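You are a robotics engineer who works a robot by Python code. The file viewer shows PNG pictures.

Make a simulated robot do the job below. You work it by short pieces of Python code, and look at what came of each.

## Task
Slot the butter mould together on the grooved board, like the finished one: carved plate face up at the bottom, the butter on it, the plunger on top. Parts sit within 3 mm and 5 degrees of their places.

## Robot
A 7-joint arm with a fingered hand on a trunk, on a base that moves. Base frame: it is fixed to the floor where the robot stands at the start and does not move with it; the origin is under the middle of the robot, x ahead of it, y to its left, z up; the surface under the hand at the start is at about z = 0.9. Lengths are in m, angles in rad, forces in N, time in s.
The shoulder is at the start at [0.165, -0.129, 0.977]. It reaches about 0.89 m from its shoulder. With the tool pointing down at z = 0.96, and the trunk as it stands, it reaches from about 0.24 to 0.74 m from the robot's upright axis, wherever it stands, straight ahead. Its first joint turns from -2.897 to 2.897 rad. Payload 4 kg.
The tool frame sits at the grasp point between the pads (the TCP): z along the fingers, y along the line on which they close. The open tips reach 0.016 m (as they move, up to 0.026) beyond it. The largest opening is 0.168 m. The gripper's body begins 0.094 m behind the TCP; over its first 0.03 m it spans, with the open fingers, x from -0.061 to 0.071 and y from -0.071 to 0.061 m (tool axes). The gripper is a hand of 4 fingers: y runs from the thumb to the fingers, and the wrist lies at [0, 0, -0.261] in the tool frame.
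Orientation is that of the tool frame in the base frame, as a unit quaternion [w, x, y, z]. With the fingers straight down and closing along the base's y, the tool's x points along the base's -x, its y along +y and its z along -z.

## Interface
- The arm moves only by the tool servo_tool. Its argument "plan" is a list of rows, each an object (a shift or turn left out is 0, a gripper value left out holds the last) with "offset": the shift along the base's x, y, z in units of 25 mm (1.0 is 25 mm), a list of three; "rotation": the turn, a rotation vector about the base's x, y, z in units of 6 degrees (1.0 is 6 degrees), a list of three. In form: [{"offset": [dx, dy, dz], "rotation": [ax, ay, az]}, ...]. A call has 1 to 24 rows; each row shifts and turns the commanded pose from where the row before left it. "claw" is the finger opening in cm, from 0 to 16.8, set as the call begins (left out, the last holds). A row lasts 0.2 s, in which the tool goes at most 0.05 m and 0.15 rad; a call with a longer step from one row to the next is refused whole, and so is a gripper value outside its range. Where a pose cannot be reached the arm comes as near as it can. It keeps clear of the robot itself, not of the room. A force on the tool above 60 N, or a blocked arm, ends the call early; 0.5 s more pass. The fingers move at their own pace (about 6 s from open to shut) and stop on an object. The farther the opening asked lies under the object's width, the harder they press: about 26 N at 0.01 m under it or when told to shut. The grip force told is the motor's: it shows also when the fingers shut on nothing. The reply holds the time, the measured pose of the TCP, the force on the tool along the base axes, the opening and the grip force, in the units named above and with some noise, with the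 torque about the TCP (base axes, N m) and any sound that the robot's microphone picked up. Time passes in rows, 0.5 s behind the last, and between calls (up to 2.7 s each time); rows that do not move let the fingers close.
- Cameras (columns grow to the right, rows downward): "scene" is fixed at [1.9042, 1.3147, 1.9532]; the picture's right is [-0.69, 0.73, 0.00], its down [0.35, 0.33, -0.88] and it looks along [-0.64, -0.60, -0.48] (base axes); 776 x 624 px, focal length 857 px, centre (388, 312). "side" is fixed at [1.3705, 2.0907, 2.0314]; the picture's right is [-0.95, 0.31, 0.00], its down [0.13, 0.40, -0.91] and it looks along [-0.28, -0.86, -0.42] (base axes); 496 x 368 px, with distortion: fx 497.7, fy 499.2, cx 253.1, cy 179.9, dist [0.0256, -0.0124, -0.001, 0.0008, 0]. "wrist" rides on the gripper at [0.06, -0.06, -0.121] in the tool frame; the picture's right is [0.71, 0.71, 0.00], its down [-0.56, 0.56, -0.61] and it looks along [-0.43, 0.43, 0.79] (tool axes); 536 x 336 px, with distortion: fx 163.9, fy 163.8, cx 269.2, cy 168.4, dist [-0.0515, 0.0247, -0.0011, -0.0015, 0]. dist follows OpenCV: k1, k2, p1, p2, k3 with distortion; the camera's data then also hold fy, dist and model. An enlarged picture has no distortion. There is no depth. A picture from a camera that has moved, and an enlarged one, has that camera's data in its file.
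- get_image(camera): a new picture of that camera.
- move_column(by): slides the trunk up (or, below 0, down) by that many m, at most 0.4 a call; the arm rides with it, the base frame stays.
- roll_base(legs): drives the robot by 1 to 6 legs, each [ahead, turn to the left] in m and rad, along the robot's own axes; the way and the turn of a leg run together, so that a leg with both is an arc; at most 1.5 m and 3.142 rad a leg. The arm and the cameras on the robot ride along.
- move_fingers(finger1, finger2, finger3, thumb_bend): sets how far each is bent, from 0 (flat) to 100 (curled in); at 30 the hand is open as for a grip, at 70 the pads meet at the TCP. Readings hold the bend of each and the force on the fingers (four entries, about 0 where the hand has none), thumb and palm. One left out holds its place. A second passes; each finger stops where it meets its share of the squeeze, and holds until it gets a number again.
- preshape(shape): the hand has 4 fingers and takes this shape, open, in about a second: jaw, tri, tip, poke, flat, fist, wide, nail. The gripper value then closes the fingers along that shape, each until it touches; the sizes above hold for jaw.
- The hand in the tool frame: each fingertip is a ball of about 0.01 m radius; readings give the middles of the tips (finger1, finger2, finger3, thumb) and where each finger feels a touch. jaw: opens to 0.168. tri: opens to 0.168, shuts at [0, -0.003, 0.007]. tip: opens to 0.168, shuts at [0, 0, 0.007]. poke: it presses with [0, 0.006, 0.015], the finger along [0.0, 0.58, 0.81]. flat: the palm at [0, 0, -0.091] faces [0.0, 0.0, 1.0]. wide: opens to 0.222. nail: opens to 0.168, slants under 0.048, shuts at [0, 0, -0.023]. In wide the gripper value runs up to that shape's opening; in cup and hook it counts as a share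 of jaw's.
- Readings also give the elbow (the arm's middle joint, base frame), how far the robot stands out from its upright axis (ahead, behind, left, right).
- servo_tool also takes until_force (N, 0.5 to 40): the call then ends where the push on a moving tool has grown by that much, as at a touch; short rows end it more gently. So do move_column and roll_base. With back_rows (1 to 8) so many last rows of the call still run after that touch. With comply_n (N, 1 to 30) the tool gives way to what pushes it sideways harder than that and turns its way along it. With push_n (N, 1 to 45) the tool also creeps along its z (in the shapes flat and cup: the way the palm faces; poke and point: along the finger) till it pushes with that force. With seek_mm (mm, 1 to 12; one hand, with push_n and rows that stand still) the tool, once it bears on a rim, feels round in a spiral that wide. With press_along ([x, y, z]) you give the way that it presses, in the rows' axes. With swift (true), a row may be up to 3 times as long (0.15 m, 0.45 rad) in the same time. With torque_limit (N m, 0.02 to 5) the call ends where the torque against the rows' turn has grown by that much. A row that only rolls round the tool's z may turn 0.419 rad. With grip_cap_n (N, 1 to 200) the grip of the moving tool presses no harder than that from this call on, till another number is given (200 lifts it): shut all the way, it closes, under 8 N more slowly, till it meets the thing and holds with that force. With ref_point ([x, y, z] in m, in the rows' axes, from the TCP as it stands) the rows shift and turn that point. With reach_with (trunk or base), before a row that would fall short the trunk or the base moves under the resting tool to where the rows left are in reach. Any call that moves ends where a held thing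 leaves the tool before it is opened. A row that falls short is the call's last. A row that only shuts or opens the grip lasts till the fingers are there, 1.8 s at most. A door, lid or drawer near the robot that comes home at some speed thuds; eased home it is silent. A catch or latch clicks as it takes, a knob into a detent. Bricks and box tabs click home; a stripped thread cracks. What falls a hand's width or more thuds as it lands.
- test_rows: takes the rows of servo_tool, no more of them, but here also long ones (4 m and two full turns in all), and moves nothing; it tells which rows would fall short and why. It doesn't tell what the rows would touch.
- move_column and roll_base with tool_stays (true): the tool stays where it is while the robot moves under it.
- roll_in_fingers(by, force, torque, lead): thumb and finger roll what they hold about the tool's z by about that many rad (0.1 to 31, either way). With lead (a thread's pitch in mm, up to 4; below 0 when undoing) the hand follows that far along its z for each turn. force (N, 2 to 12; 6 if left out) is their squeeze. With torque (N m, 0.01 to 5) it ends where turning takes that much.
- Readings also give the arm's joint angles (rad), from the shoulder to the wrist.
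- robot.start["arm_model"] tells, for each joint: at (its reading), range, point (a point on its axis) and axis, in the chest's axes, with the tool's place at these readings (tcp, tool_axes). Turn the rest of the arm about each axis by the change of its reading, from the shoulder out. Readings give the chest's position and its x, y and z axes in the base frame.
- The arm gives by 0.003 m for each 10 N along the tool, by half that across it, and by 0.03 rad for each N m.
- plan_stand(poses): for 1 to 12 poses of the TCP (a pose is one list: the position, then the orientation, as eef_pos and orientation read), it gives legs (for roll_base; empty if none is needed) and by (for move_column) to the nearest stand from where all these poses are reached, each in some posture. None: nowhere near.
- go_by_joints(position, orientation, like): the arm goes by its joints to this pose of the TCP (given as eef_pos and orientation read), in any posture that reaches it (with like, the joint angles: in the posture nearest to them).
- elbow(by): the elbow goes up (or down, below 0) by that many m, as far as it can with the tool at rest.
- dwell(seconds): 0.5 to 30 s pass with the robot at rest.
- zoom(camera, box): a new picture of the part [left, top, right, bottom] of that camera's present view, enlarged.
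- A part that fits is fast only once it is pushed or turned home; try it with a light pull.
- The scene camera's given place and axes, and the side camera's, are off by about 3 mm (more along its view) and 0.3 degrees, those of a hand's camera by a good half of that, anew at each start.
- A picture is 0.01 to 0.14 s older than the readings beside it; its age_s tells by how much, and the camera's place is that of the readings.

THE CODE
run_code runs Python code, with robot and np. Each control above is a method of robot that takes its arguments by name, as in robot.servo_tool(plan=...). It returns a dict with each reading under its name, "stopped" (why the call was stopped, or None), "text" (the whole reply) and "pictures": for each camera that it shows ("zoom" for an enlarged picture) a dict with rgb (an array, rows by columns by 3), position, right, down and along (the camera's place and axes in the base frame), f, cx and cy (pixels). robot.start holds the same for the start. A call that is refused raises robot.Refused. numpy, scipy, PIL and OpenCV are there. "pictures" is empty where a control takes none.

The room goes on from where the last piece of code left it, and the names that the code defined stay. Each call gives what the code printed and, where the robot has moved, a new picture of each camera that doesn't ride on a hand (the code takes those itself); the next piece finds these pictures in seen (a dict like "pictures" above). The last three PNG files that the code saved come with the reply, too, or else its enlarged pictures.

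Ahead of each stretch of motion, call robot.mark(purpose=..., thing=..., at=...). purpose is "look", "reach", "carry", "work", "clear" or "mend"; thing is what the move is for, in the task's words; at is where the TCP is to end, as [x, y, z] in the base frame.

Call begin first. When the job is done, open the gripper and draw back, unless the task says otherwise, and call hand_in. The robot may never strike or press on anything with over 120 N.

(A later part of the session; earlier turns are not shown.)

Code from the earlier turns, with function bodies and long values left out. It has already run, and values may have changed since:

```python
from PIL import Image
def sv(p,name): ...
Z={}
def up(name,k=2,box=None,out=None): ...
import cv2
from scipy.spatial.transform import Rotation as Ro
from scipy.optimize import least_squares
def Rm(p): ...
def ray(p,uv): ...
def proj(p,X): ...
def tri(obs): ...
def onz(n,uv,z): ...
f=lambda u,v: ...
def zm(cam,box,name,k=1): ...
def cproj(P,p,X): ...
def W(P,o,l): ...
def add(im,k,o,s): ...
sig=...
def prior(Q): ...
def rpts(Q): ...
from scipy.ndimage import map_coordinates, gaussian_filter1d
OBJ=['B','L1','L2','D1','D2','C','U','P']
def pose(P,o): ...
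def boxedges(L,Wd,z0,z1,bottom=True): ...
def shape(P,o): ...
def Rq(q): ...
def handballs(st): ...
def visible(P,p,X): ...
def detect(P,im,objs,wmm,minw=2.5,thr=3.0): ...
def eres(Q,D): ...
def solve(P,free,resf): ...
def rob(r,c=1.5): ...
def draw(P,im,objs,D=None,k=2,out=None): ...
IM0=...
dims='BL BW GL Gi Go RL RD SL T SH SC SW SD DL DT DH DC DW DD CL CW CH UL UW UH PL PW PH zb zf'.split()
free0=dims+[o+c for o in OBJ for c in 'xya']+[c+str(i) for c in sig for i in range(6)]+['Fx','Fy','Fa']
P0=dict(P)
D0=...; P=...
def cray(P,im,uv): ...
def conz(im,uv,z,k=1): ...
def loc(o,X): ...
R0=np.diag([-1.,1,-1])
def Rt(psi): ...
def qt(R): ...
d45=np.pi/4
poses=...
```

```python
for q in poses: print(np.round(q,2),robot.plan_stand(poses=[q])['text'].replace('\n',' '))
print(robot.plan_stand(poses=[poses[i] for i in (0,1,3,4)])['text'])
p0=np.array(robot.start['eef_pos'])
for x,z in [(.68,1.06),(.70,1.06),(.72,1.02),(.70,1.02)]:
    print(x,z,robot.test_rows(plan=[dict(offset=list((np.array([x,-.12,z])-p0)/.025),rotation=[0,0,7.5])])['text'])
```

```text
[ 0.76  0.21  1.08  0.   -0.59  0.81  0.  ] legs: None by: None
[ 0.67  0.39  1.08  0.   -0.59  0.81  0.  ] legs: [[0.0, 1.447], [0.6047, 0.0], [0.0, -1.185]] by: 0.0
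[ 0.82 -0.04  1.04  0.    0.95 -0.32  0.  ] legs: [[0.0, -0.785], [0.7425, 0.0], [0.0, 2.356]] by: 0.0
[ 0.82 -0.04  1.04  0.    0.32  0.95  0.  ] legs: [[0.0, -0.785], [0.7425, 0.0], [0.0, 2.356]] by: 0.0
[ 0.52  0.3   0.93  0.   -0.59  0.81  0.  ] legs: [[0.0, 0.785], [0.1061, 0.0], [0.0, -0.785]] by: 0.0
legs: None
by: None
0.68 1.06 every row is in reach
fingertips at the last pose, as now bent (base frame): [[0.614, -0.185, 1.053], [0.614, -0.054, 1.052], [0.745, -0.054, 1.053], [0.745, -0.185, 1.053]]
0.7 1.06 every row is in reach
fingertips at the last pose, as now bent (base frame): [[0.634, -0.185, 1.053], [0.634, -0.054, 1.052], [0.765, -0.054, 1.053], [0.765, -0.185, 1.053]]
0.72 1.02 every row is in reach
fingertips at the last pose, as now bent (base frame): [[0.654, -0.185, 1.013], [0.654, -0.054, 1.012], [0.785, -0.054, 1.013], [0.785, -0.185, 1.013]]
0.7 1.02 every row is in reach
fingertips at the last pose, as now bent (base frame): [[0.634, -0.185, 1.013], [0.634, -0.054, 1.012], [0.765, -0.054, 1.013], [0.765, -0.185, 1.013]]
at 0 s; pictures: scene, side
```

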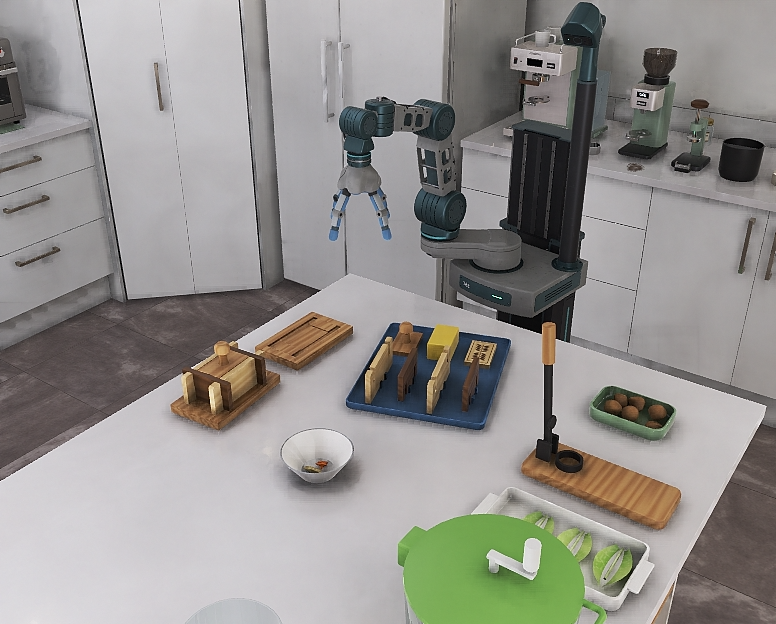

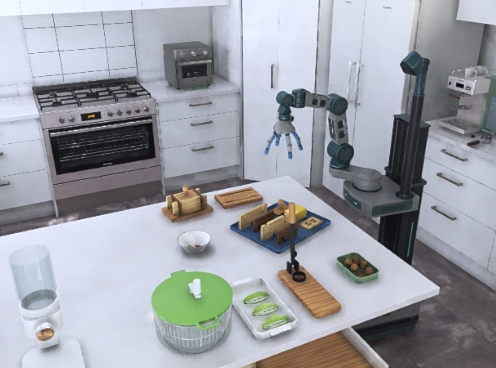

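```python
LOG=[]
def rep(r,full=False):
    global ST
    ST={k:v for k,v in r.items() if k!='pictures'};LOG.append(ST)
    e=Ro.from_matrix(Rq(r['orientation'])@R0.T).as_euler('zyx')
    print('t',r['time_s'],'pos',r['eef_pos'],'psi,ty,tx',e.round(4),'F',r['force'],'T',r['torque'],'w',r['grip_width'],'gf',r['grasp_force'],'ff',r['finger forces'],'stop',r['stopped'])
    if full:print(r['text'])
    return r
robot.mark(purpose='reach',thing='carved plate',at=[P['Cx'],P['Cy'],.93])
r=rep(robot.move_column(by=0.04))
r=rep(robot.roll_base(legs=[[0.14,0.14]]),True)
```

```text
t 1.1 pos [0.4948, -0.1173, 1.1502] psi,ty,tx [ 0.002 -0.    -0.002] F [-0.5, -0.7, -0.4] T [0.04, 0.02, 0.0] w 0.1677 gf 0.0 ff [0.0, 0.0, 0.0, 0.0, 0.1, 0.0] stop None
t 2.8 pos [0.6462, -0.039, 1.1508] psi,ty,tx [ 0.1361  0.0019 -0.0021] F [-1.0, 0.8, 0.3] T [0.0, -0.01, -0.02] w 0.1677 gf 0.0 ff [0.0, 0.0, 0.0, 0.0, 0.0, 0.0] stop None
time_s: 2.8
eef_pos: [0.6462, -0.039, 1.1508]
orientation: [-0.001, -0.068, 0.998, -0.001]
force: [-1.0, 0.8, 0.3]
torque: [0.0, -0.01, -0.02]
grip_width: 0.1677
grasp_force: 0.0
shape: jaw
bend: [30.0, 30.0, 30.0, 30.0]
finger forces: [0.0, 0.0, 0.0, 0.0, 0.0, 0.0]
fingertips: [[0.0927, 0.0001, 0.0074], [-0.0002, 0.0922, 0.0072], [-0.093, -0.0001, 0.0071], [-0.0006, -0.0927, 0.0076]]
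joint angles: [0.883, -0.918, 0.042, 1.463, -0.017, 1.637, -1.517]
elbow: [0.3663, -0.0889, 1.3568]
trunk travel left (down, up): [-0.581, 0.009]
robot x, y, heading: [0.1383, 0.009, 0.136]
stands out: [0.6, 0.259, 0.267, 0.267]
chest position: [0.1396, 0.0103, 1.097]
chest axes: [[0.9909, 0.1349, 0.0002], [-0.1349, 0.9909, 0.0], [-0.0002, -0.0001, 1.0]]
at 3 s; pictures: scene, side
```

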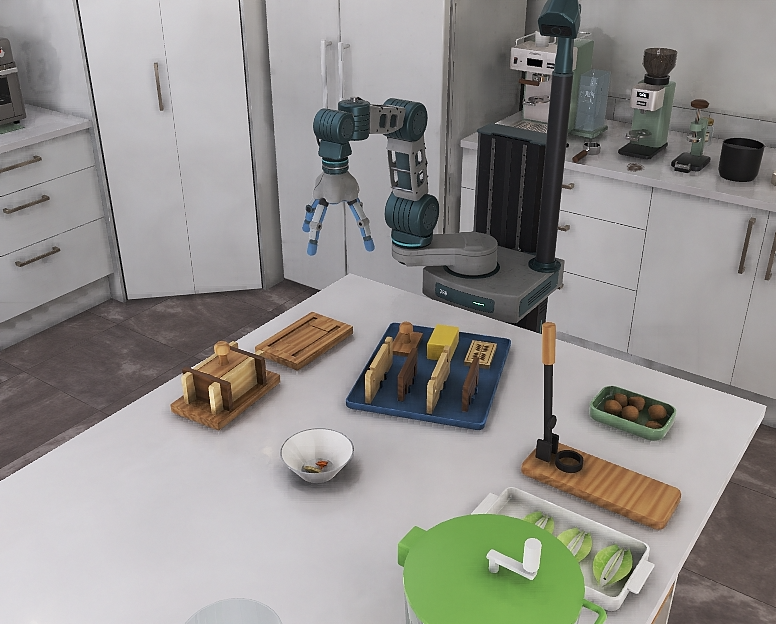

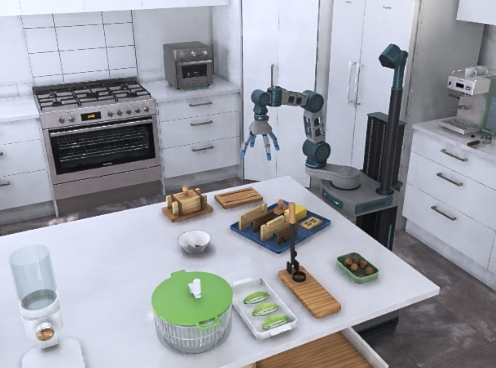

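```python
NID=[0]
def snap(cam,X,name,pad=.06,minw=None):
    raw=robot.get_image(camera=cam)['pictures'][cam];c=(np.atleast_2d(X)-raw['position'])@Rm(raw).T;c=c[c[:,2]>.01]
    K=np.array([[raw['f'],0,raw['cx']],[0,raw.get('fy',raw['f']),raw['cy']],[0,0,1]])
    uv=cv2.projectPoints(c,np.zeros(3),np.zeros(3),K,np.array(raw.get('dist',np.zeros(5)),float))[0][:,0]
    h,w=raw['rgb'].shape[:2];lo,hi=uv.min(0),uv.max(0);m=(hi-lo).max()*pad+(4 if cam!='wrist' else 0)
    box=[max(0,lo[0]-m),max(0,lo[1]-m),min(w,hi[0]+m),min(h,hi[1]+m)]
    p=zm(cam,box,name,0);p['st']=ST;p['id']=None;return p
def opts(objs):
    return np.concatenate([shape(P,o)[0].reshape(-1,3)@pose(P,o)[0].T+pose(P,o)[1] for o in objs])
def mkrows(pts,R1,n,p0=None,Ra=None,rw=(0,1),rad=.05):
    p0=np.array(ST['eef_pos'] if p0 is None else p0);Ra=Rq(ST['orientation']) if Ra is None else Ra
    V=[p0]+[np.array(q,float) for q in pts];C=[V[0]]
    for i in range(1,len(V)-1):
        a,b=V[i-1]-V[i],V[i+1]-V[i];la,lb=np.linalg.norm(a),np.linalg.norm(b);ri=rad[i-1] if hasattr(rad,'__len__') else rad
        a=V[i]+a/la*min(ri,la*(.9 if i==1 else .5));b=V[i]+b/lb*min(ri,lb*(.9 if i==len(V)-2 else .5))
        C+=[(1-t)**2*a+2*t*(1-t)*V[i]+t*t*b for t in np.linspace(0,1,15)]
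    C=np.array(C+[V[-1]]);s=np.r_[0,np.cumsum(np.linalg.norm(np.diff(C,axis=0),axis=1)+1e-9)];s/=s[-1]
    v=np.minimum(1,np.minimum(np.arange(n)+.6,n-np.arange(n)-.4)/max(1,n*.3));u=np.r_[0,np.cumsum(v)]/v.sum()
    X=np.stack([np.interp(u,s,C[:,i]) for i in range(3)],1);rv=Ro.from_matrix(R1@Ra.T).as_rotvec()
    t=np.linspace(0,1,n+1);t0,t1=np.interp(rw,u,t);f=np.clip((t-t0)/(t1-t0),0,1)
    rows=[dict(offset=[float(x) for x in (X[i+1]-X[i])/.025],rotation=[float(x) for x in np.degrees(rv*(f[i+1]-f[i]))/6]) for i in range(n)]
    print('max step %.3f m %.3f rad'%(np.linalg.norm(np.diff(X,axis=0),axis=1).max(),np.diff(f).max()*np.linalg.norm(rv)))
    return rows
snap('wrist',opts(['B']),'w1_board');draw(P,'w1_board',['B'])
tgt=np.array([P['Cx'],P['Cy'],.972]);Rc=Rt(P['Ca']-d45)
rows=mkrows([[tgt[0],tgt[1],1.06],tgt],Rc,15,rw=(0,.8),rad=.07)
t=robot.test_rows(plan=rows)['text'];print(t)
if t.startswith('every'):
    r=rep(robot.servo_tool(plan=rows,claw=10.1),True);print(tgt,P['Ca']-d45)
    snap('wrist',opts(['C']),'w2_C',.15);draw(P,'w2_C',OBJ)
    snap('scene',np.r_[opts(['C']),handballs(ST)[::12,:3][:4]],'c2');up('c2',1.5)
```

```text
max step 0.041 m 0.042 rad
every row is in reach
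fingertips at the last pose, as now bent (base frame): [[0.437, 0.332, 0.965], [0.554, 0.392, 0.966], [0.614, 0.275, 0.966], [0.497, 0.215, 0.965]]
t 6.2 pos [0.5246, 0.305, 0.9717] psi,ty,tx [-0.3132 -0.0059 -0.0009] F [0.7, -0.6, 0.3] T [0.01, 0.0, 0.0] w 0.1005 gf 0.1 ff [0.1, 0.0, 0.0, 0.0, 0.0, 0.1] stop None
time_s: 6.2
eef_pos: [0.5246, 0.305, 0.9717]
orientation: [0.003, 0.156, 0.988, 0.0]
force: [0.7, -0.6, 0.3]
torque: [0.01, 0.0, 0.0]
grip_width: 0.1005
grasp_force: 0.1
shape: jaw
bend: [46.0, 46.0, 46.0, 46.0]
finger forces: [0.1, 0.0, 0.0, 0.0, 0.0, 0.1]
fingertips: [[0.0612, 0.0, 0.0068], [0.0004, 0.0603, 0.0072], [-0.0597, -0.0005, 0.0071], [0.0002, -0.0603, 0.007]]
joint angles: [0.269, -1.23, 0.182, 1.927, 0.01, 1.033, -0.169]
elbow: [0.4031, 0.0671, 1.3505]
joints allow a turn about the tool's z of: [3.316, -2.793]
trunk travel left (down, up): [-0.581, 0.009]
robot x, y, heading: [0.1382, 0.009, 0.136]
stands out: [0.509, 0.259, 0.328, 0.267]
chest position: [0.1398, 0.0104, 1.097]
chest axes: [[0.9908, 0.1353, -0.0001], [-0.1353, 0.9908, -0.0001], [0.0001, 0.0001, 1.0]]
[0.52422309 0.30325457 0.972     ] -0.3131060739745876
at 6 s; pictures: scene, side, w1_board_o.png, w2_C_o.png, c2.png
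```

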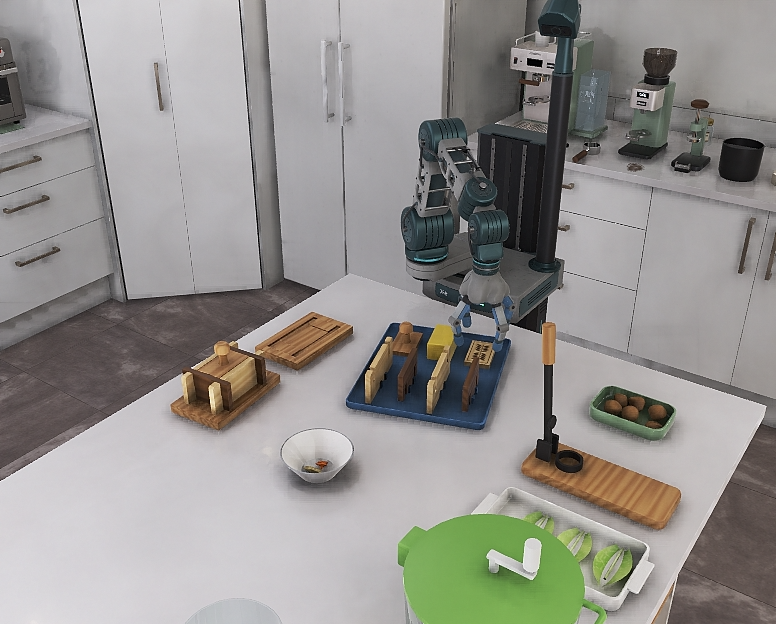

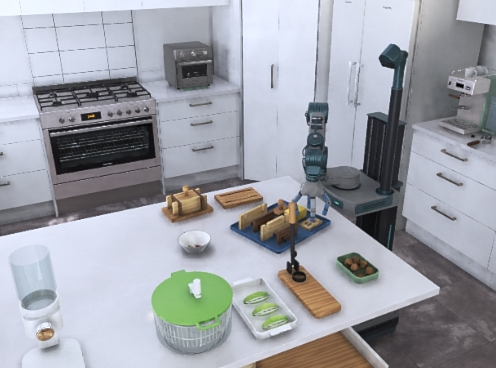

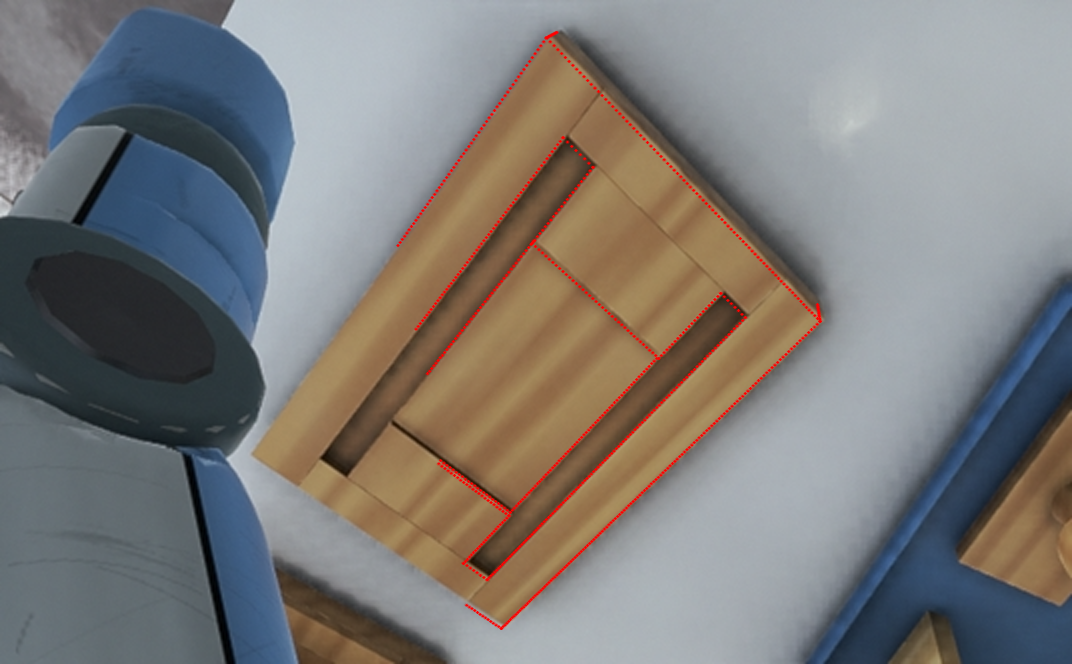

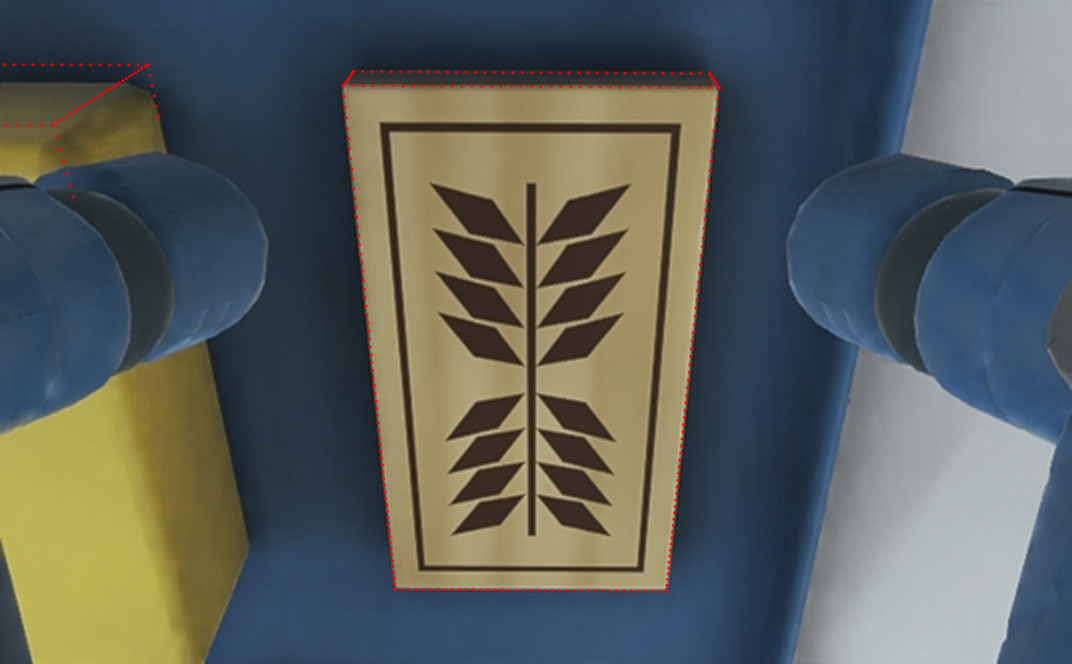

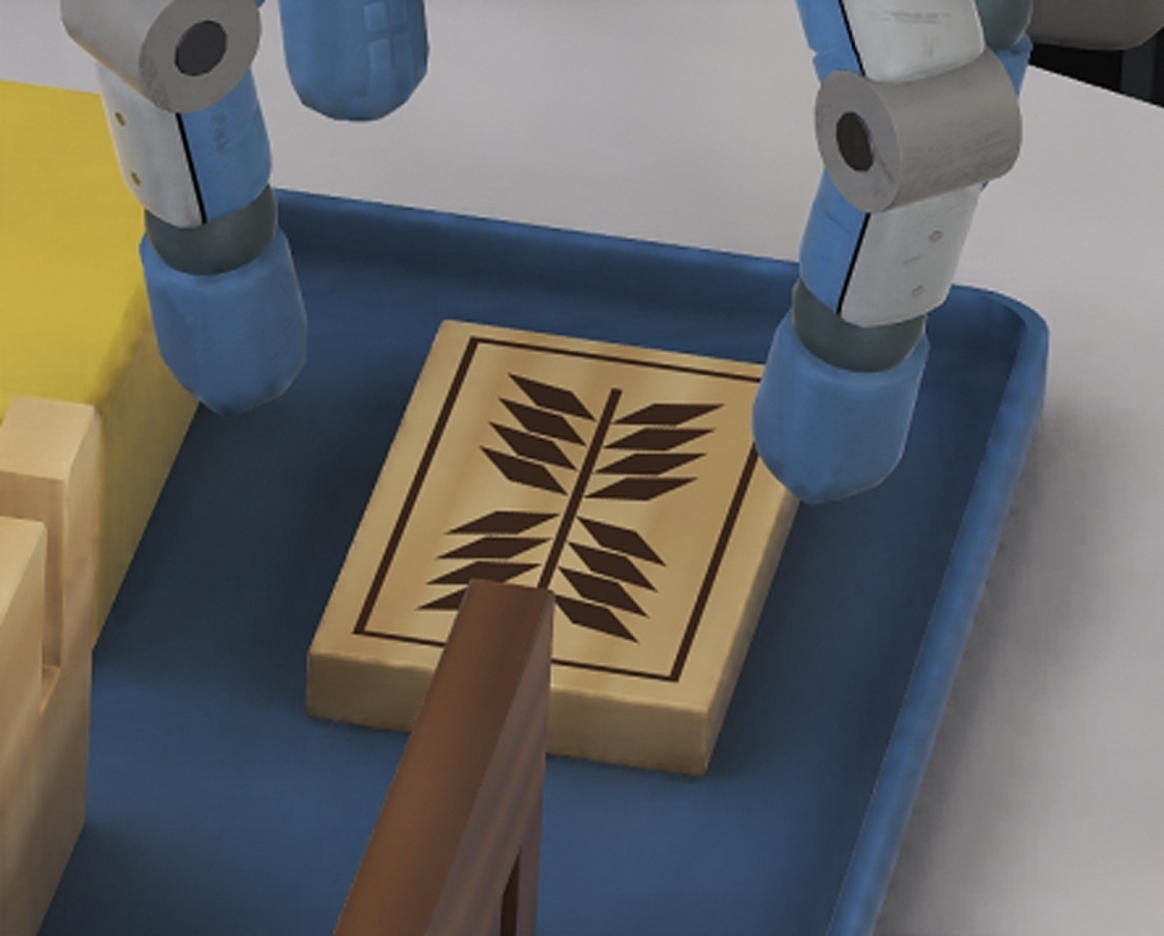

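```python
def handballs(st):
    R=Rq(st['orientation']);t=np.array(st['eef_pos']);S=[]
    for tip,d in zip(st['fingertips'],[(1,0),(0,1),(-1,0),(0,-1)]):
        tip=np.array(tip);rr=np.hypot(*tip[:2]);d=np.array([d[0],d[1],0.])
        for z in np.linspace(.007,-.095,12):
            rad=np.interp(z,[-.095,-.045,.007],[.047,(rr+.047)/2+np.interp(rr,[.01,.05,.094],[.012,.02,.01]),rr])
            S.append(np.r_[R@(d*rad+[0,0,z])+t,.013 if z>-.03 else .017])
    S.append(np.r_[R@[0,0,-.135]+t,.055]);return np.array(S)
snap('wrist',opts(['U']),'w2_U',.1);snap('wrist',opts(['D2','L2']),'w2_D',.1)
IM0.update({'w1_board':['B'],'w2_C':['C'],'w2_D':['D2','L2']})
IDS={'i0':['w0_board','w0_tray'],'i1':['w1_board'],'i2':['w2_C','w2_U','w2_D']}
nsig=[.0004]*3+[.0015]*3
def setid(i,ims):
    for im in ims: Z[im]['id']=i
    for k in range(6):P.setdefault(i+'_%d'%k,0.)
    return [i+'_%d'%k for k in range(6)]
nu=sum([setid(i,v) for i,v in IDS.items()],[])
def nprior(Q,nu): return [Q[k]/nsig[int(k[-1])] for k in nu]
for w in (1.5,.8):
    D0={im:detect(P,im,ob,w) for im,ob in IM0.items()}
    P,sd=solve(P,free0+nu,lambda Q:np.r_[rob(eres(Q,D0)),rob(rpts(Q)[:-18]*.5),prior(Q),nprior(Q,nu),[(Q[k]-P0[k])/.002 for k in dims[:-2]]])
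print({k:round(P[k]*1000,2) for k in free0+nu}); print({k:len(v) for k,v in D0.items()},np.median(np.abs(eres(P,D0))),{k:round(sd[k]*1000,2) for k in ['zf','Cx','Cy']})
print(robot.test_rows(plan=[dict(offset=[0,0,0])])['text'])
print((np.array(ST['fingertips'])@Rq(ST['orientation']).T+ST['eef_pos']).round(4))
draw(P,'w2_U',OBJ);draw(P,'w2_D',OBJ,D0)
for h in (.006,.009,.012): print(h,loc('C',conz('w2_C',(800,560),P['zf']+h,2)).round(4),loc('C',conz('w2_C',(816,560),P['zf']+h,2)).round(4))
```

```text
{'BL': 104.65, 'BW': 64.75, 'GL': 85.52, 'Gi': 30.52, 'Go': 43.37, 'RL': 50.17, 'RD': 2.92, 'SL': 84.59, 'T': 5.95, 'SH': 71.15, 'SC': 56.35, 'SW': 6.96, 'SD': 37.89, 'DL': 60.5, 'DT': 5.92, 'DH': 65.24, 'DC': 36.8, 'DW': 6.81, 'DD': 33.36, 'CL': 49.3, 'CW': 29.33, 'CH': 11.04, 'UL': 48.23, 'UW': 27.49, 'UH': 40.45, 'PL': 49.38, 'PW': 29.24, 'PH': 11.18, 'zb': 923.13, 'zf': 906.07, 'Bx': 760.32, 'By': -43.39, 'Ba': 142.33, 'L1x': 763.56, 'L1y': 206.49, 'L1a': 472.38, 'L2x': 702.38, 'L2y': 326.61, 'L2a': 472.72, 'D1x': 734.2, 'D1y': 264.42, 'D1a': 471.52, 'D2x': 670.63, 'D2y': 388.87, 'D2a': 472.07, 'Cx': 523.8, 'Cy': 302.56, 'Ca': 472.78, 'Ux': 562.73, 'Uy': 220.98, 'Ua': 476.98, 'Px': 605.69, 'Py': 142.59, 'Pa': 472.93, 'scene0': -1.27, 'scene1': -2.99, 'scene2': -4.94, 'scene3': 4.62, 'scene4': 0.66, 'scene5': -1.93, 'side0': -0.12, 'side1': -3.69, 'side2': 3.17, 'side3': -1.57, 'side4': 4.35, 'side5': -1.95, 'wrist0': 0.29, 'wrist1': -1.48, 'wrist2': 2.99, 'wrist3': 2.1, 'wrist4': -0.09, 'wrist5': 2.72, 'Fx': 1026.85, 'Fy': 1.89, 'Fa': 223.96, 'i0_0': 0.22, 'i0_1': -0.09, 'i0_2': 0.19, 'i0_3': -1.21, 'i0_4': -0.79, 'i0_5': 0.23, 'i1_0': -0.26, 'i1_1': 0.04, 'i1_2': -0.02, 'i1_3': 0.63, 'i1_4': 1.5, 'i1_5': 0.28, 'i2_0': 0.06, 'i2_1': -0.03, 'i2_2': -0.1, 'i2_3': 1.1, 'i2_4':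 -0.73, 'i2_5': 0.17}
{'board': 222, 's_board': 223, 'w0_board': 120, 'w0_tray': 100, 't1': 289, 't2': 324, 't3': 160, 's_L1': 155, 's_L2': 162, 's_cup': 130, 'w1_board': 201, 'w2_C': 46, 'w2_D': 42} 0.2338464804334381 {'zf': np.float64(1.64), 'Cx': np.float64(1.36), 'Cy': np.float64(1.29)}
every row is in reach
fingertips at the last pose, as now bent (base frame): [[0.468, 0.322, 0.965], [0.544, 0.361, 0.966], [0.583, 0.285, 0.966], [0.507, 0.247, 0.965]]
[[0.4664 0.3238 0.9645]
 [0.5428 0.3625 0.9646]
 [0.5813 0.2861 0.965 ]
 [0.5059 0.2477 0.9646]]
0.006 [0.0445 0.0582 0.006 ] [0.0445 0.0617 0.006 ]
0.009 [0.0424 0.0572 0.009 ] [0.0423 0.0606 0.009 ]
0.012 [0.0402 0.0563 0.012 ] [0.0402 0.0596 0.012 ]
at 6 s; pictures: scene, side, w2_U_o.png, w2_D_o.png
```

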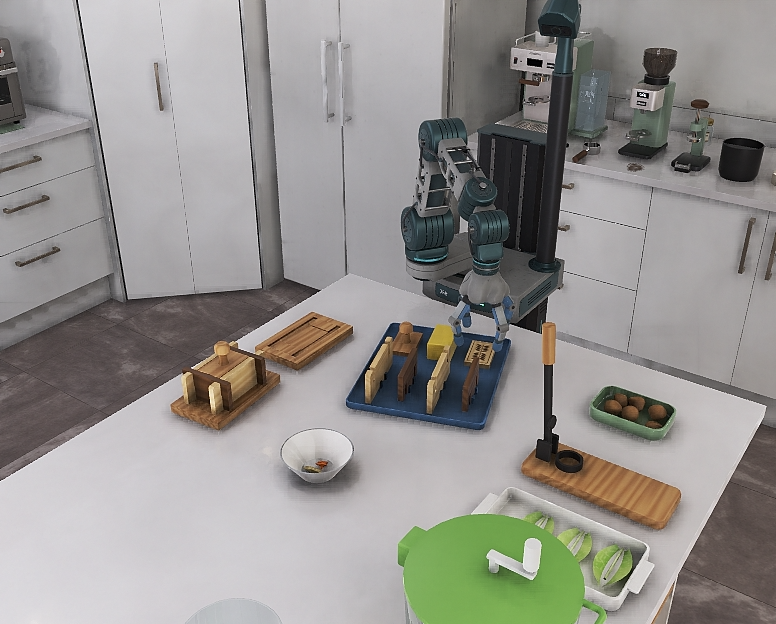

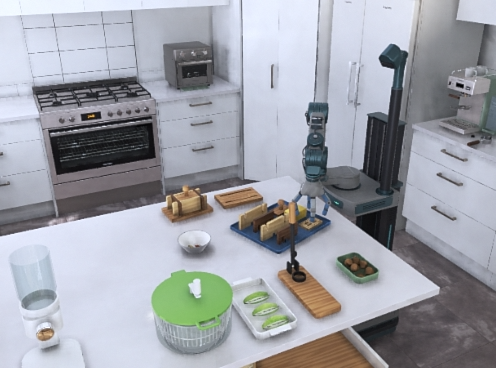

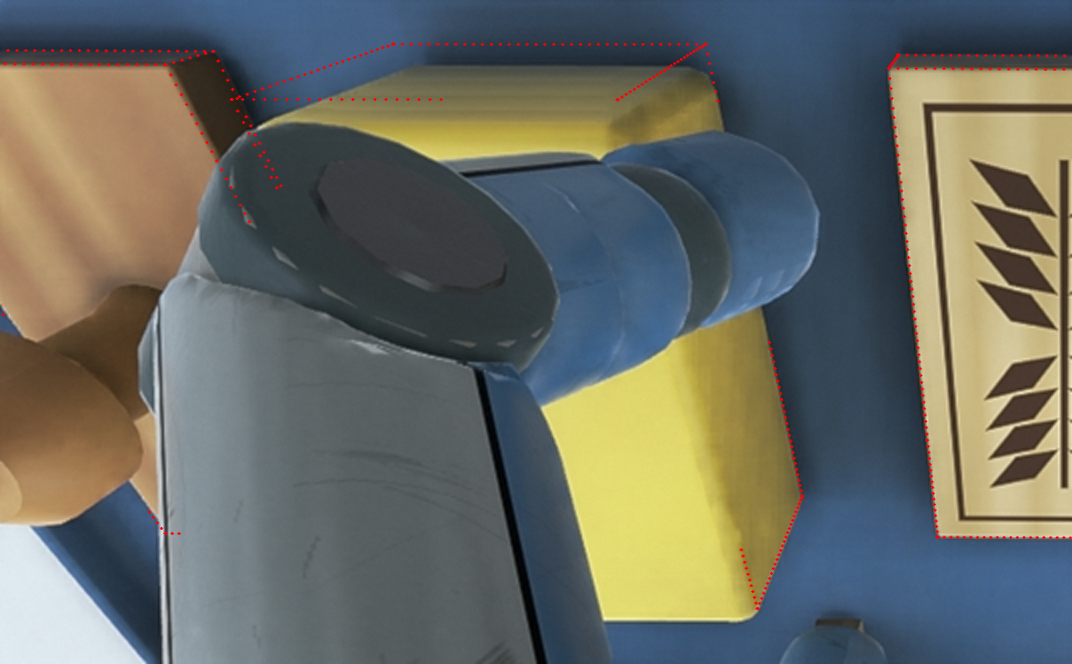

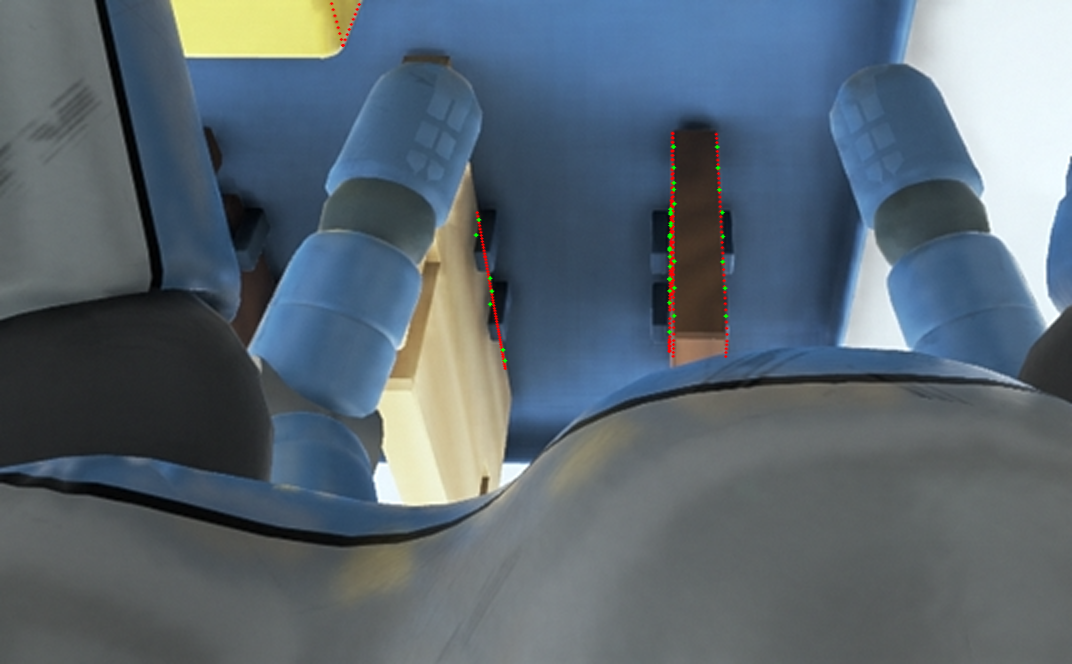

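```python
def row(d=(0,0,0),rv=(0,0,0)): return dict(offset=[float(x)/.025 for x in d],rotation=[float(np.degrees(x))/6 for x in rv])
Rc=Rt(P['Ca']-d45)
robot.mark(purpose='reach',thing='carved plate',at=[P['Cx'],P['Cy'],.922])
rows=mkrows([[P['Cx'],P['Cy'],.95],[P['Cx'],P['Cy'],.9255]],Rc,10,rw=(0,.5),rad=.01)+[row((0,0,-.0006))]*11
r=rep(robot.servo_tool(plan=rows,until_force=2.5),True)
snap('wrist',opts(['C']),'w3_C',.15);draw(P,'w3_C',OBJ)
snap('scene',np.r_[opts(['C']),handballs(ST)[::12,:3][:4]],'c2');up('c2',1.5)
```

```text
max step 0.006 m 0.001 rad
t 11.0 pos [0.5243, 0.3013, 0.9225] psi,ty,tx [-0.3132 -0.0009  0.0059] F [0.5, 0.2, 0.1] T [-0.03, 0.0, -0.04] w 0.1007 gf 0.0 ff [0.0, 0.1, 0.5, 0.0, 0.4, 0.0] stop stopped in row 20: the force on the tool changed by as much as was asked; the commanded pose now lies on the row's line, as far along as the tool got
time_s: 11.0
eef_pos: [0.5243, 0.3013, 0.9225]
orientation: [0.0, 0.156, 0.988, 0.003]
force: [0.5, 0.2, 0.1]
torque: [-0.03, 0.0, -0.04]
grip_width: 0.1007
grasp_force: 0.0
shape: jaw
bend: [46.0, 46.0, 46.0, 46.0]
finger forces: [0.0, 0.1, 0.5, 0.0, 0.4, 0.0]
fingertips: [[0.0612, 0.0, 0.0068], [0.0004, 0.0603, 0.0072], [-0.0597, -0.0005, 0.0071], [0.0002, -0.0603, 0.007]]
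touch: [-, -, [-0.064, -0.0045, 0.0166], [-0.0077, -0.0779, -0.0277]]
joint angles: [0.283, -1.234, 0.271, 2.0, -0.003, 0.867, -0.168]
elbow: [0.4122, 0.0862, 1.3399]
joints allow a turn about the tool's z of: [3.316, -2.793]
trunk travel left (down, up): [-0.581, 0.009]
robot x, y, heading: [0.1382, 0.009, 0.136]
stands out: [0.509, 0.259, 0.326, 0.267]
chest position: [0.1396, 0.0104, 1.0969]
chest axes: [[0.9908, 0.1353, 0.0], [-0.1353, 0.9908, -0.0001], [0.0, 0.0001, 1.0]]
stopped in row 20: the force on the tool changed by as much as was asked; the commanded pose now lies on the row's line, as far along as the tool got
at 11 s; pictures: scene, side, w3_C_o.png, c2.png
```

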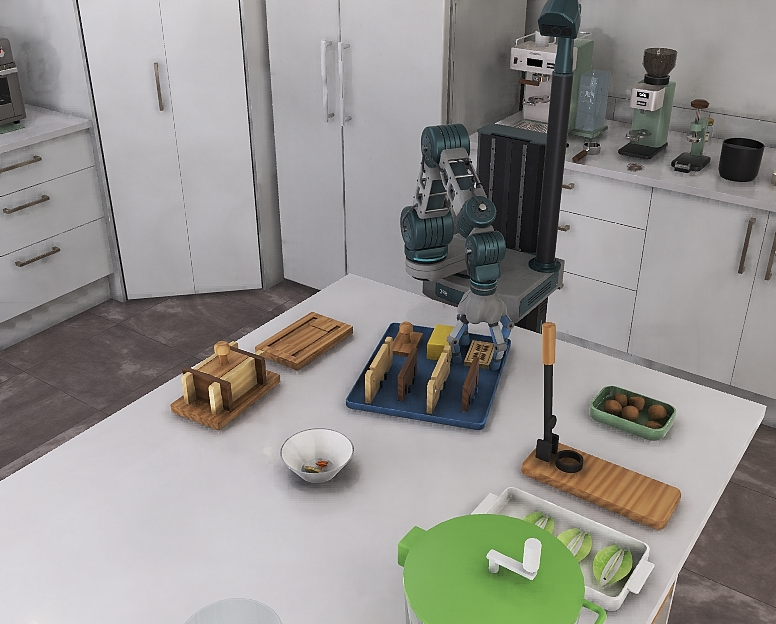

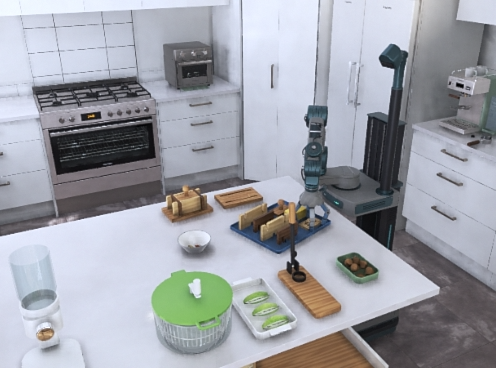

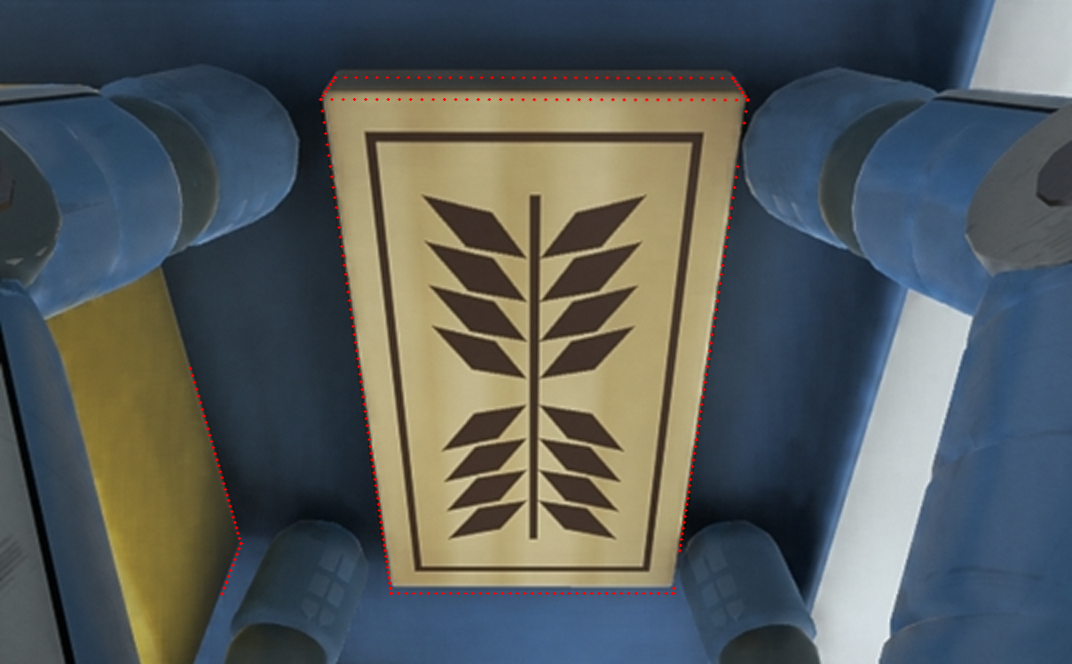

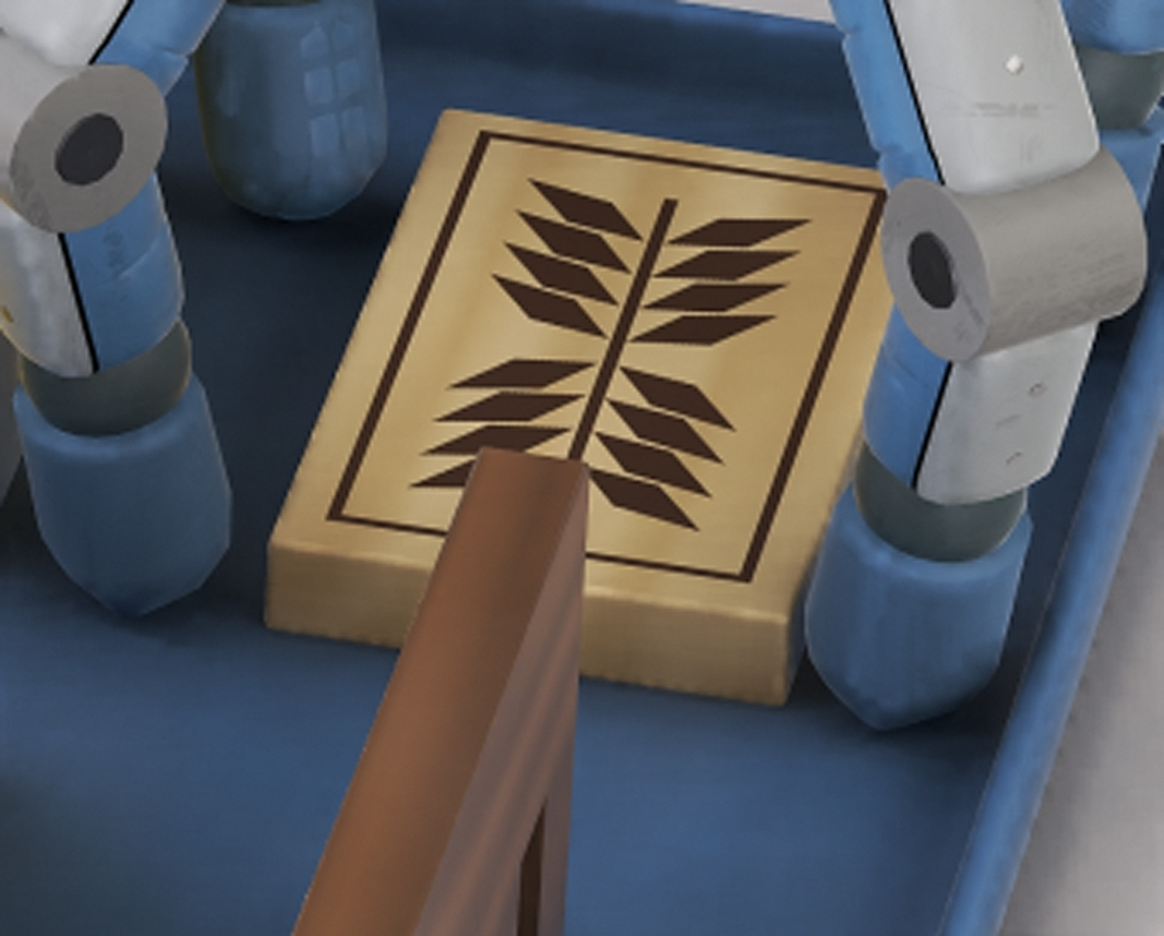

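```python
robot.mark(purpose='reach',thing='carved plate',at=[P['Cx'],P['Cy'],.9228])
r=rep(robot.servo_tool(plan=[row((-.0004,.001,.0002),(-.003,0,0))]+[row()]*4,claw=8.0,grip_cap_n=14),True)
snap('wrist',opts(['C']),'w3_C',.15);draw(P,'w3_C',OBJ)
snap('scene',np.r_[opts(['C']),handballs(ST)[::12,:3][:4]],'c2');up('c2',1.5)
```

```text
t 12.1 pos [0.5239, 0.3023, 0.9225] psi,ty,tx [-0.3132  0.0065 -0.003 ] F [1.3, 0.2, -0.3] T [-0.02, 0.0, 0.01] w 0.0854 gf 13.7 ff [10.5, 11.0, 11.0, 0.0, 10.4, 0.1] stop None
time_s: 12.1
eef_pos: [0.5239, 0.3023, 0.9225]
orientation: [-0.003, 0.156, 0.988, -0.002]
force: [1.3, 0.2, -0.3]
mean force: [-0.17, -0.01, 0.45]
torque: [-0.02, 0.0, 0.01]
grip_width: 0.0854
grasp_force: 13.7
shape: jaw
bend: [50.0, 50.0, 50.0, 49.0]
finger forces: [10.5, 11.0, 11.0, 0.0, 10.4, 0.1]
fingertips: [[0.0505, 0.0006, 0.0063], [-0.0003, 0.051, 0.0052], [-0.0512, 0.0002, 0.0061], [0.0001, -0.0516, 0.0054]]
touch: [[0.046, -0.0054, 0.0063], [-0.0046, 0.0466, 0.0062], [-0.0467, 0.0055, 0.0062], [0.004, -0.0467, 0.0063]]
joint angles: [0.276, -1.229, 0.274, 1.991, -0.007, 0.881, -0.166]
elbow: [0.4161, 0.087, 1.3395]
joints allow a turn about the tool's z of: [3.142, -2.793]
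trunk travel left (down, up): [-0.581, 0.009]
robot x, y, heading: [0.1382, 0.009, 0.136]
stands out: [0.506, 0.259, 0.325, 0.267]
chest position: [0.1397, 0.0104, 1.097]
chest axes: [[0.9908, 0.1353, 0.0], [-0.1353, 0.9908, -0.0001], [0.0, 0.0001, 1.0]]
at 12 s; pictures: scene, side, w3_C_o.png, c2.png
```

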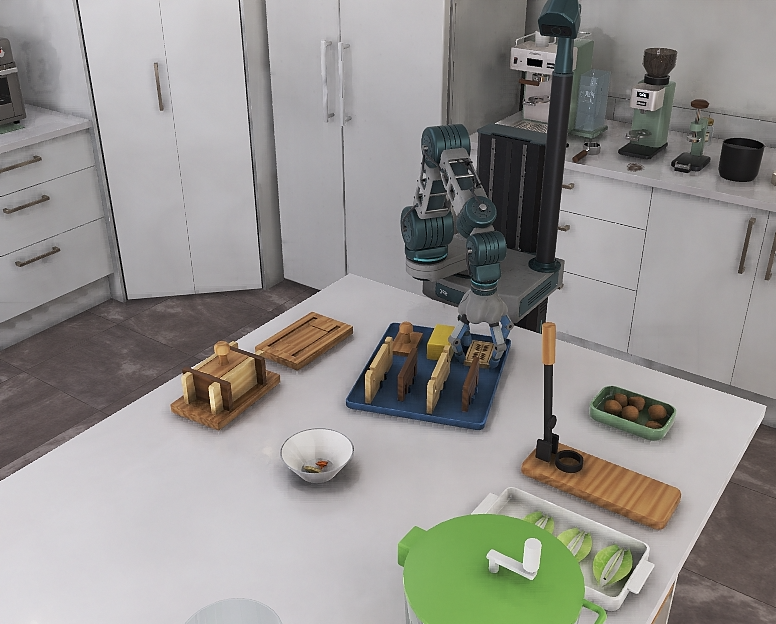

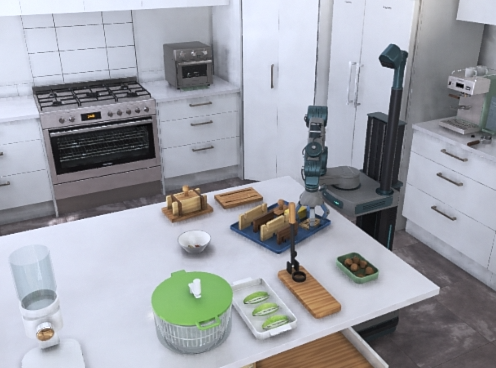

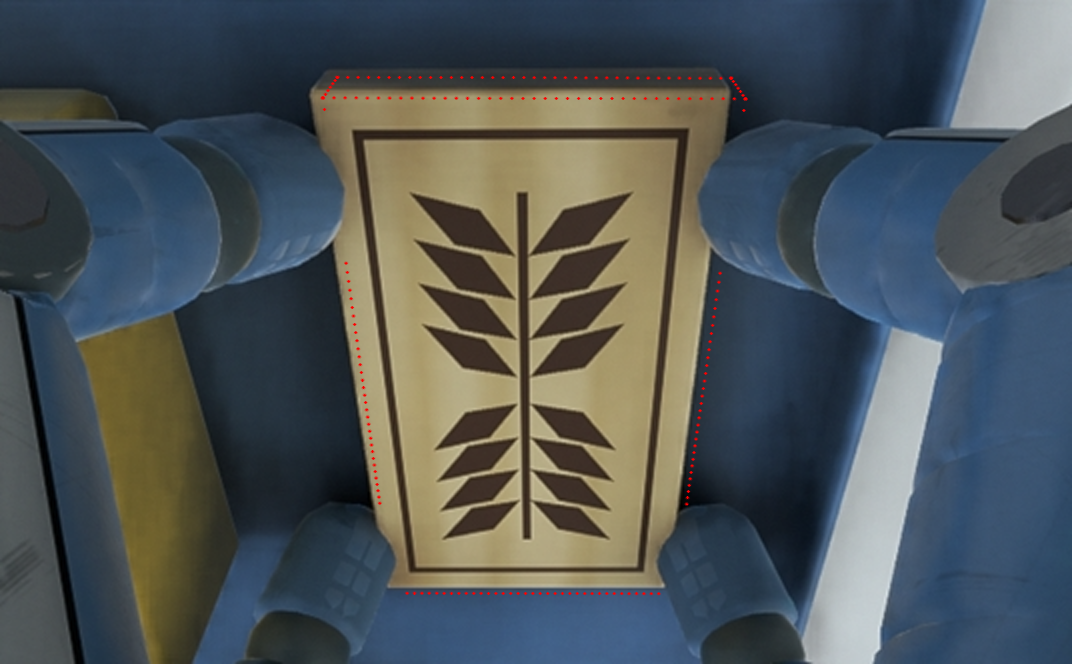

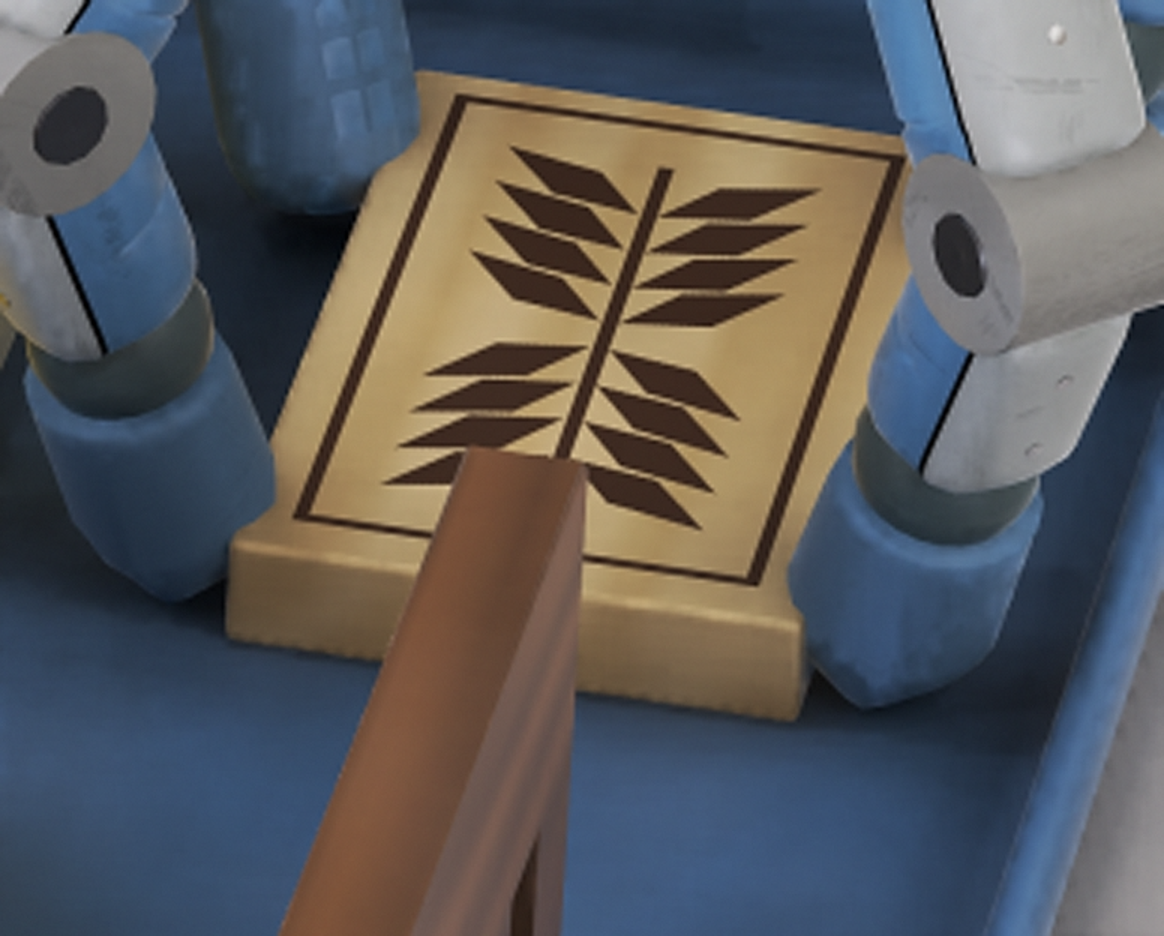

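```python
def tool(st=None):
    st=st or ST;return Rq(st['orientation']),np.array(st['eef_pos'])
def setpose(o,R,t):
    a,p_,r_=Ro.from_matrix(R).as_euler('ZYX');P.update({o+'a':a,o+'p':p_,o+'r':r_,o+'x':t[0],o+'y':t[1],o+'z':t[2]-(P['zb'] if o=='B' else P['zf'])})
HOLD={}
def attach(o):
    R,t=tool();Ro_,to=pose(P,o);HOLD[o]=(R.T@Ro_,R.T@(to-t))
def follow(o):
    R,t=tool();setpose(o,R@HOLD[o][0],t+R@HOLD[o][1])
def relB(o):
    Rb,tb=pose(P,'B');R,t=pose(P,o);return Rb.T@(t-tb),Ro.from_matrix(Rb.T@R).as_euler('ZYX')
def measure(objs,fixed=(),ws=(3,1.5,.8),cams=('wrist','scene','side'),new=True,dof='xyzarp',pics=True):
    global P,MI,MD
    allo=list(objs)+list(fixed)
    if new:
        NID[0]+=1;MI=['m%d_%s'%(NID[0],c) for c in cams]
        for c,n in zip(cams,MI):snap(c,opts(allo),n)
    nu=setid('n%d'%NID[0],[n for n in MI if 'wrist' in n])
    fr=[o+c for o in objs for c in (dof if o!='B' else 'xya')];Pi=dict(P)
    for w in ws:
        MD={im:detect(P,im,allo,w) for im in MI}
        P,sd=solve(P,fr+nu,lambda Q:np.r_[rob(eres(Q,MD),1.5*max(1,w)),np.array(nprior(Q,nu))/2,[(Q[k]-Pi[k])/(.004 if k[-1] in 'xyz' else .03) for k in fr]])
    print({k:len(v) for k,v in MD.items()},'med',np.median(np.abs(eres(P,MD))).round(2))
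    for o in objs:
        R,t=tool();Ro_,to=pose(P,o);d,e=relB(o)
        print(o,'world',to.round(4),round(P[o+'a'],4),'relB mm',(d*1000).round(2),'ypr mrad',(e*1000).round(1),'in tool',(1000*R.T@(to-t)).round(2),'sd',[round(float(sd[k])*1000,2) for k in fr if k[:-1]==o])
    if pics:
        for n in MI:draw(P,n,allo,MD,1.5 if 'scene' in n else 2,out=n.split('_')[1]+'_o.png')
measure(['C'],pics=False);attach('C')
robot.mark(purpose='carry',thing='carved plate',at=[P['Bx'],P['By'],.938])
p=np.array(ST['eef_pos'])
r=rep(robot.servo_tool(plan=[row((0,0,z)) for z in (.003,.006,.008,.008)]));print(r['touch'])
follow('C');measure(['C'])
```

```text
{'m1_wrist': 28, 'm1_scene': 22, 'm1_side': 32} med 0.25
C world [0.5235 0.3013 0.906 ] 0.4794 relB mm [-185.53  374.75  -17.09] ypr mrad [ 3.371e+02  8.000e-01 -1.000e-01] in tool [-0.04 -1.04 16.47] sd [0.13, 0.15, 0.11, 1.62, 1.93, 0.91]
t 13.3 pos [0.5235, 0.3018, 0.9478] psi,ty,tx [-0.3132  0.0065 -0.003 ] F [0.5, 0.3, -0.2] T [-0.04, 0.02, 0.02] w 0.0854 gf 13.0 ff [10.6, 10.9, 11.0, 0.0, 10.4, 0.0] stop None
[[0.0456, -0.0042, 0.0058], [-0.0051, 0.046, 0.0064], [-0.0463, 0.0049, 0.0057], [0.0049, -0.0473, 0.0063]]
{'m2_wrist': 36, 'm2_scene': 27, 'm2_side': 32} med 0.23
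C world [0.5229 0.301  0.9299] 0.4799 relB mm [-186.13  374.53    6.74] ypr mrad [337.6  -1.1  -0.8] in tool [ 0.17 -0.89 17.94] sd [0.13, 0.14, 0.1, 1.53, 1.91, 0.95]
at 13 s; pictures: scene, side, wrist_o.png, scene_o.png, side_o.png
```

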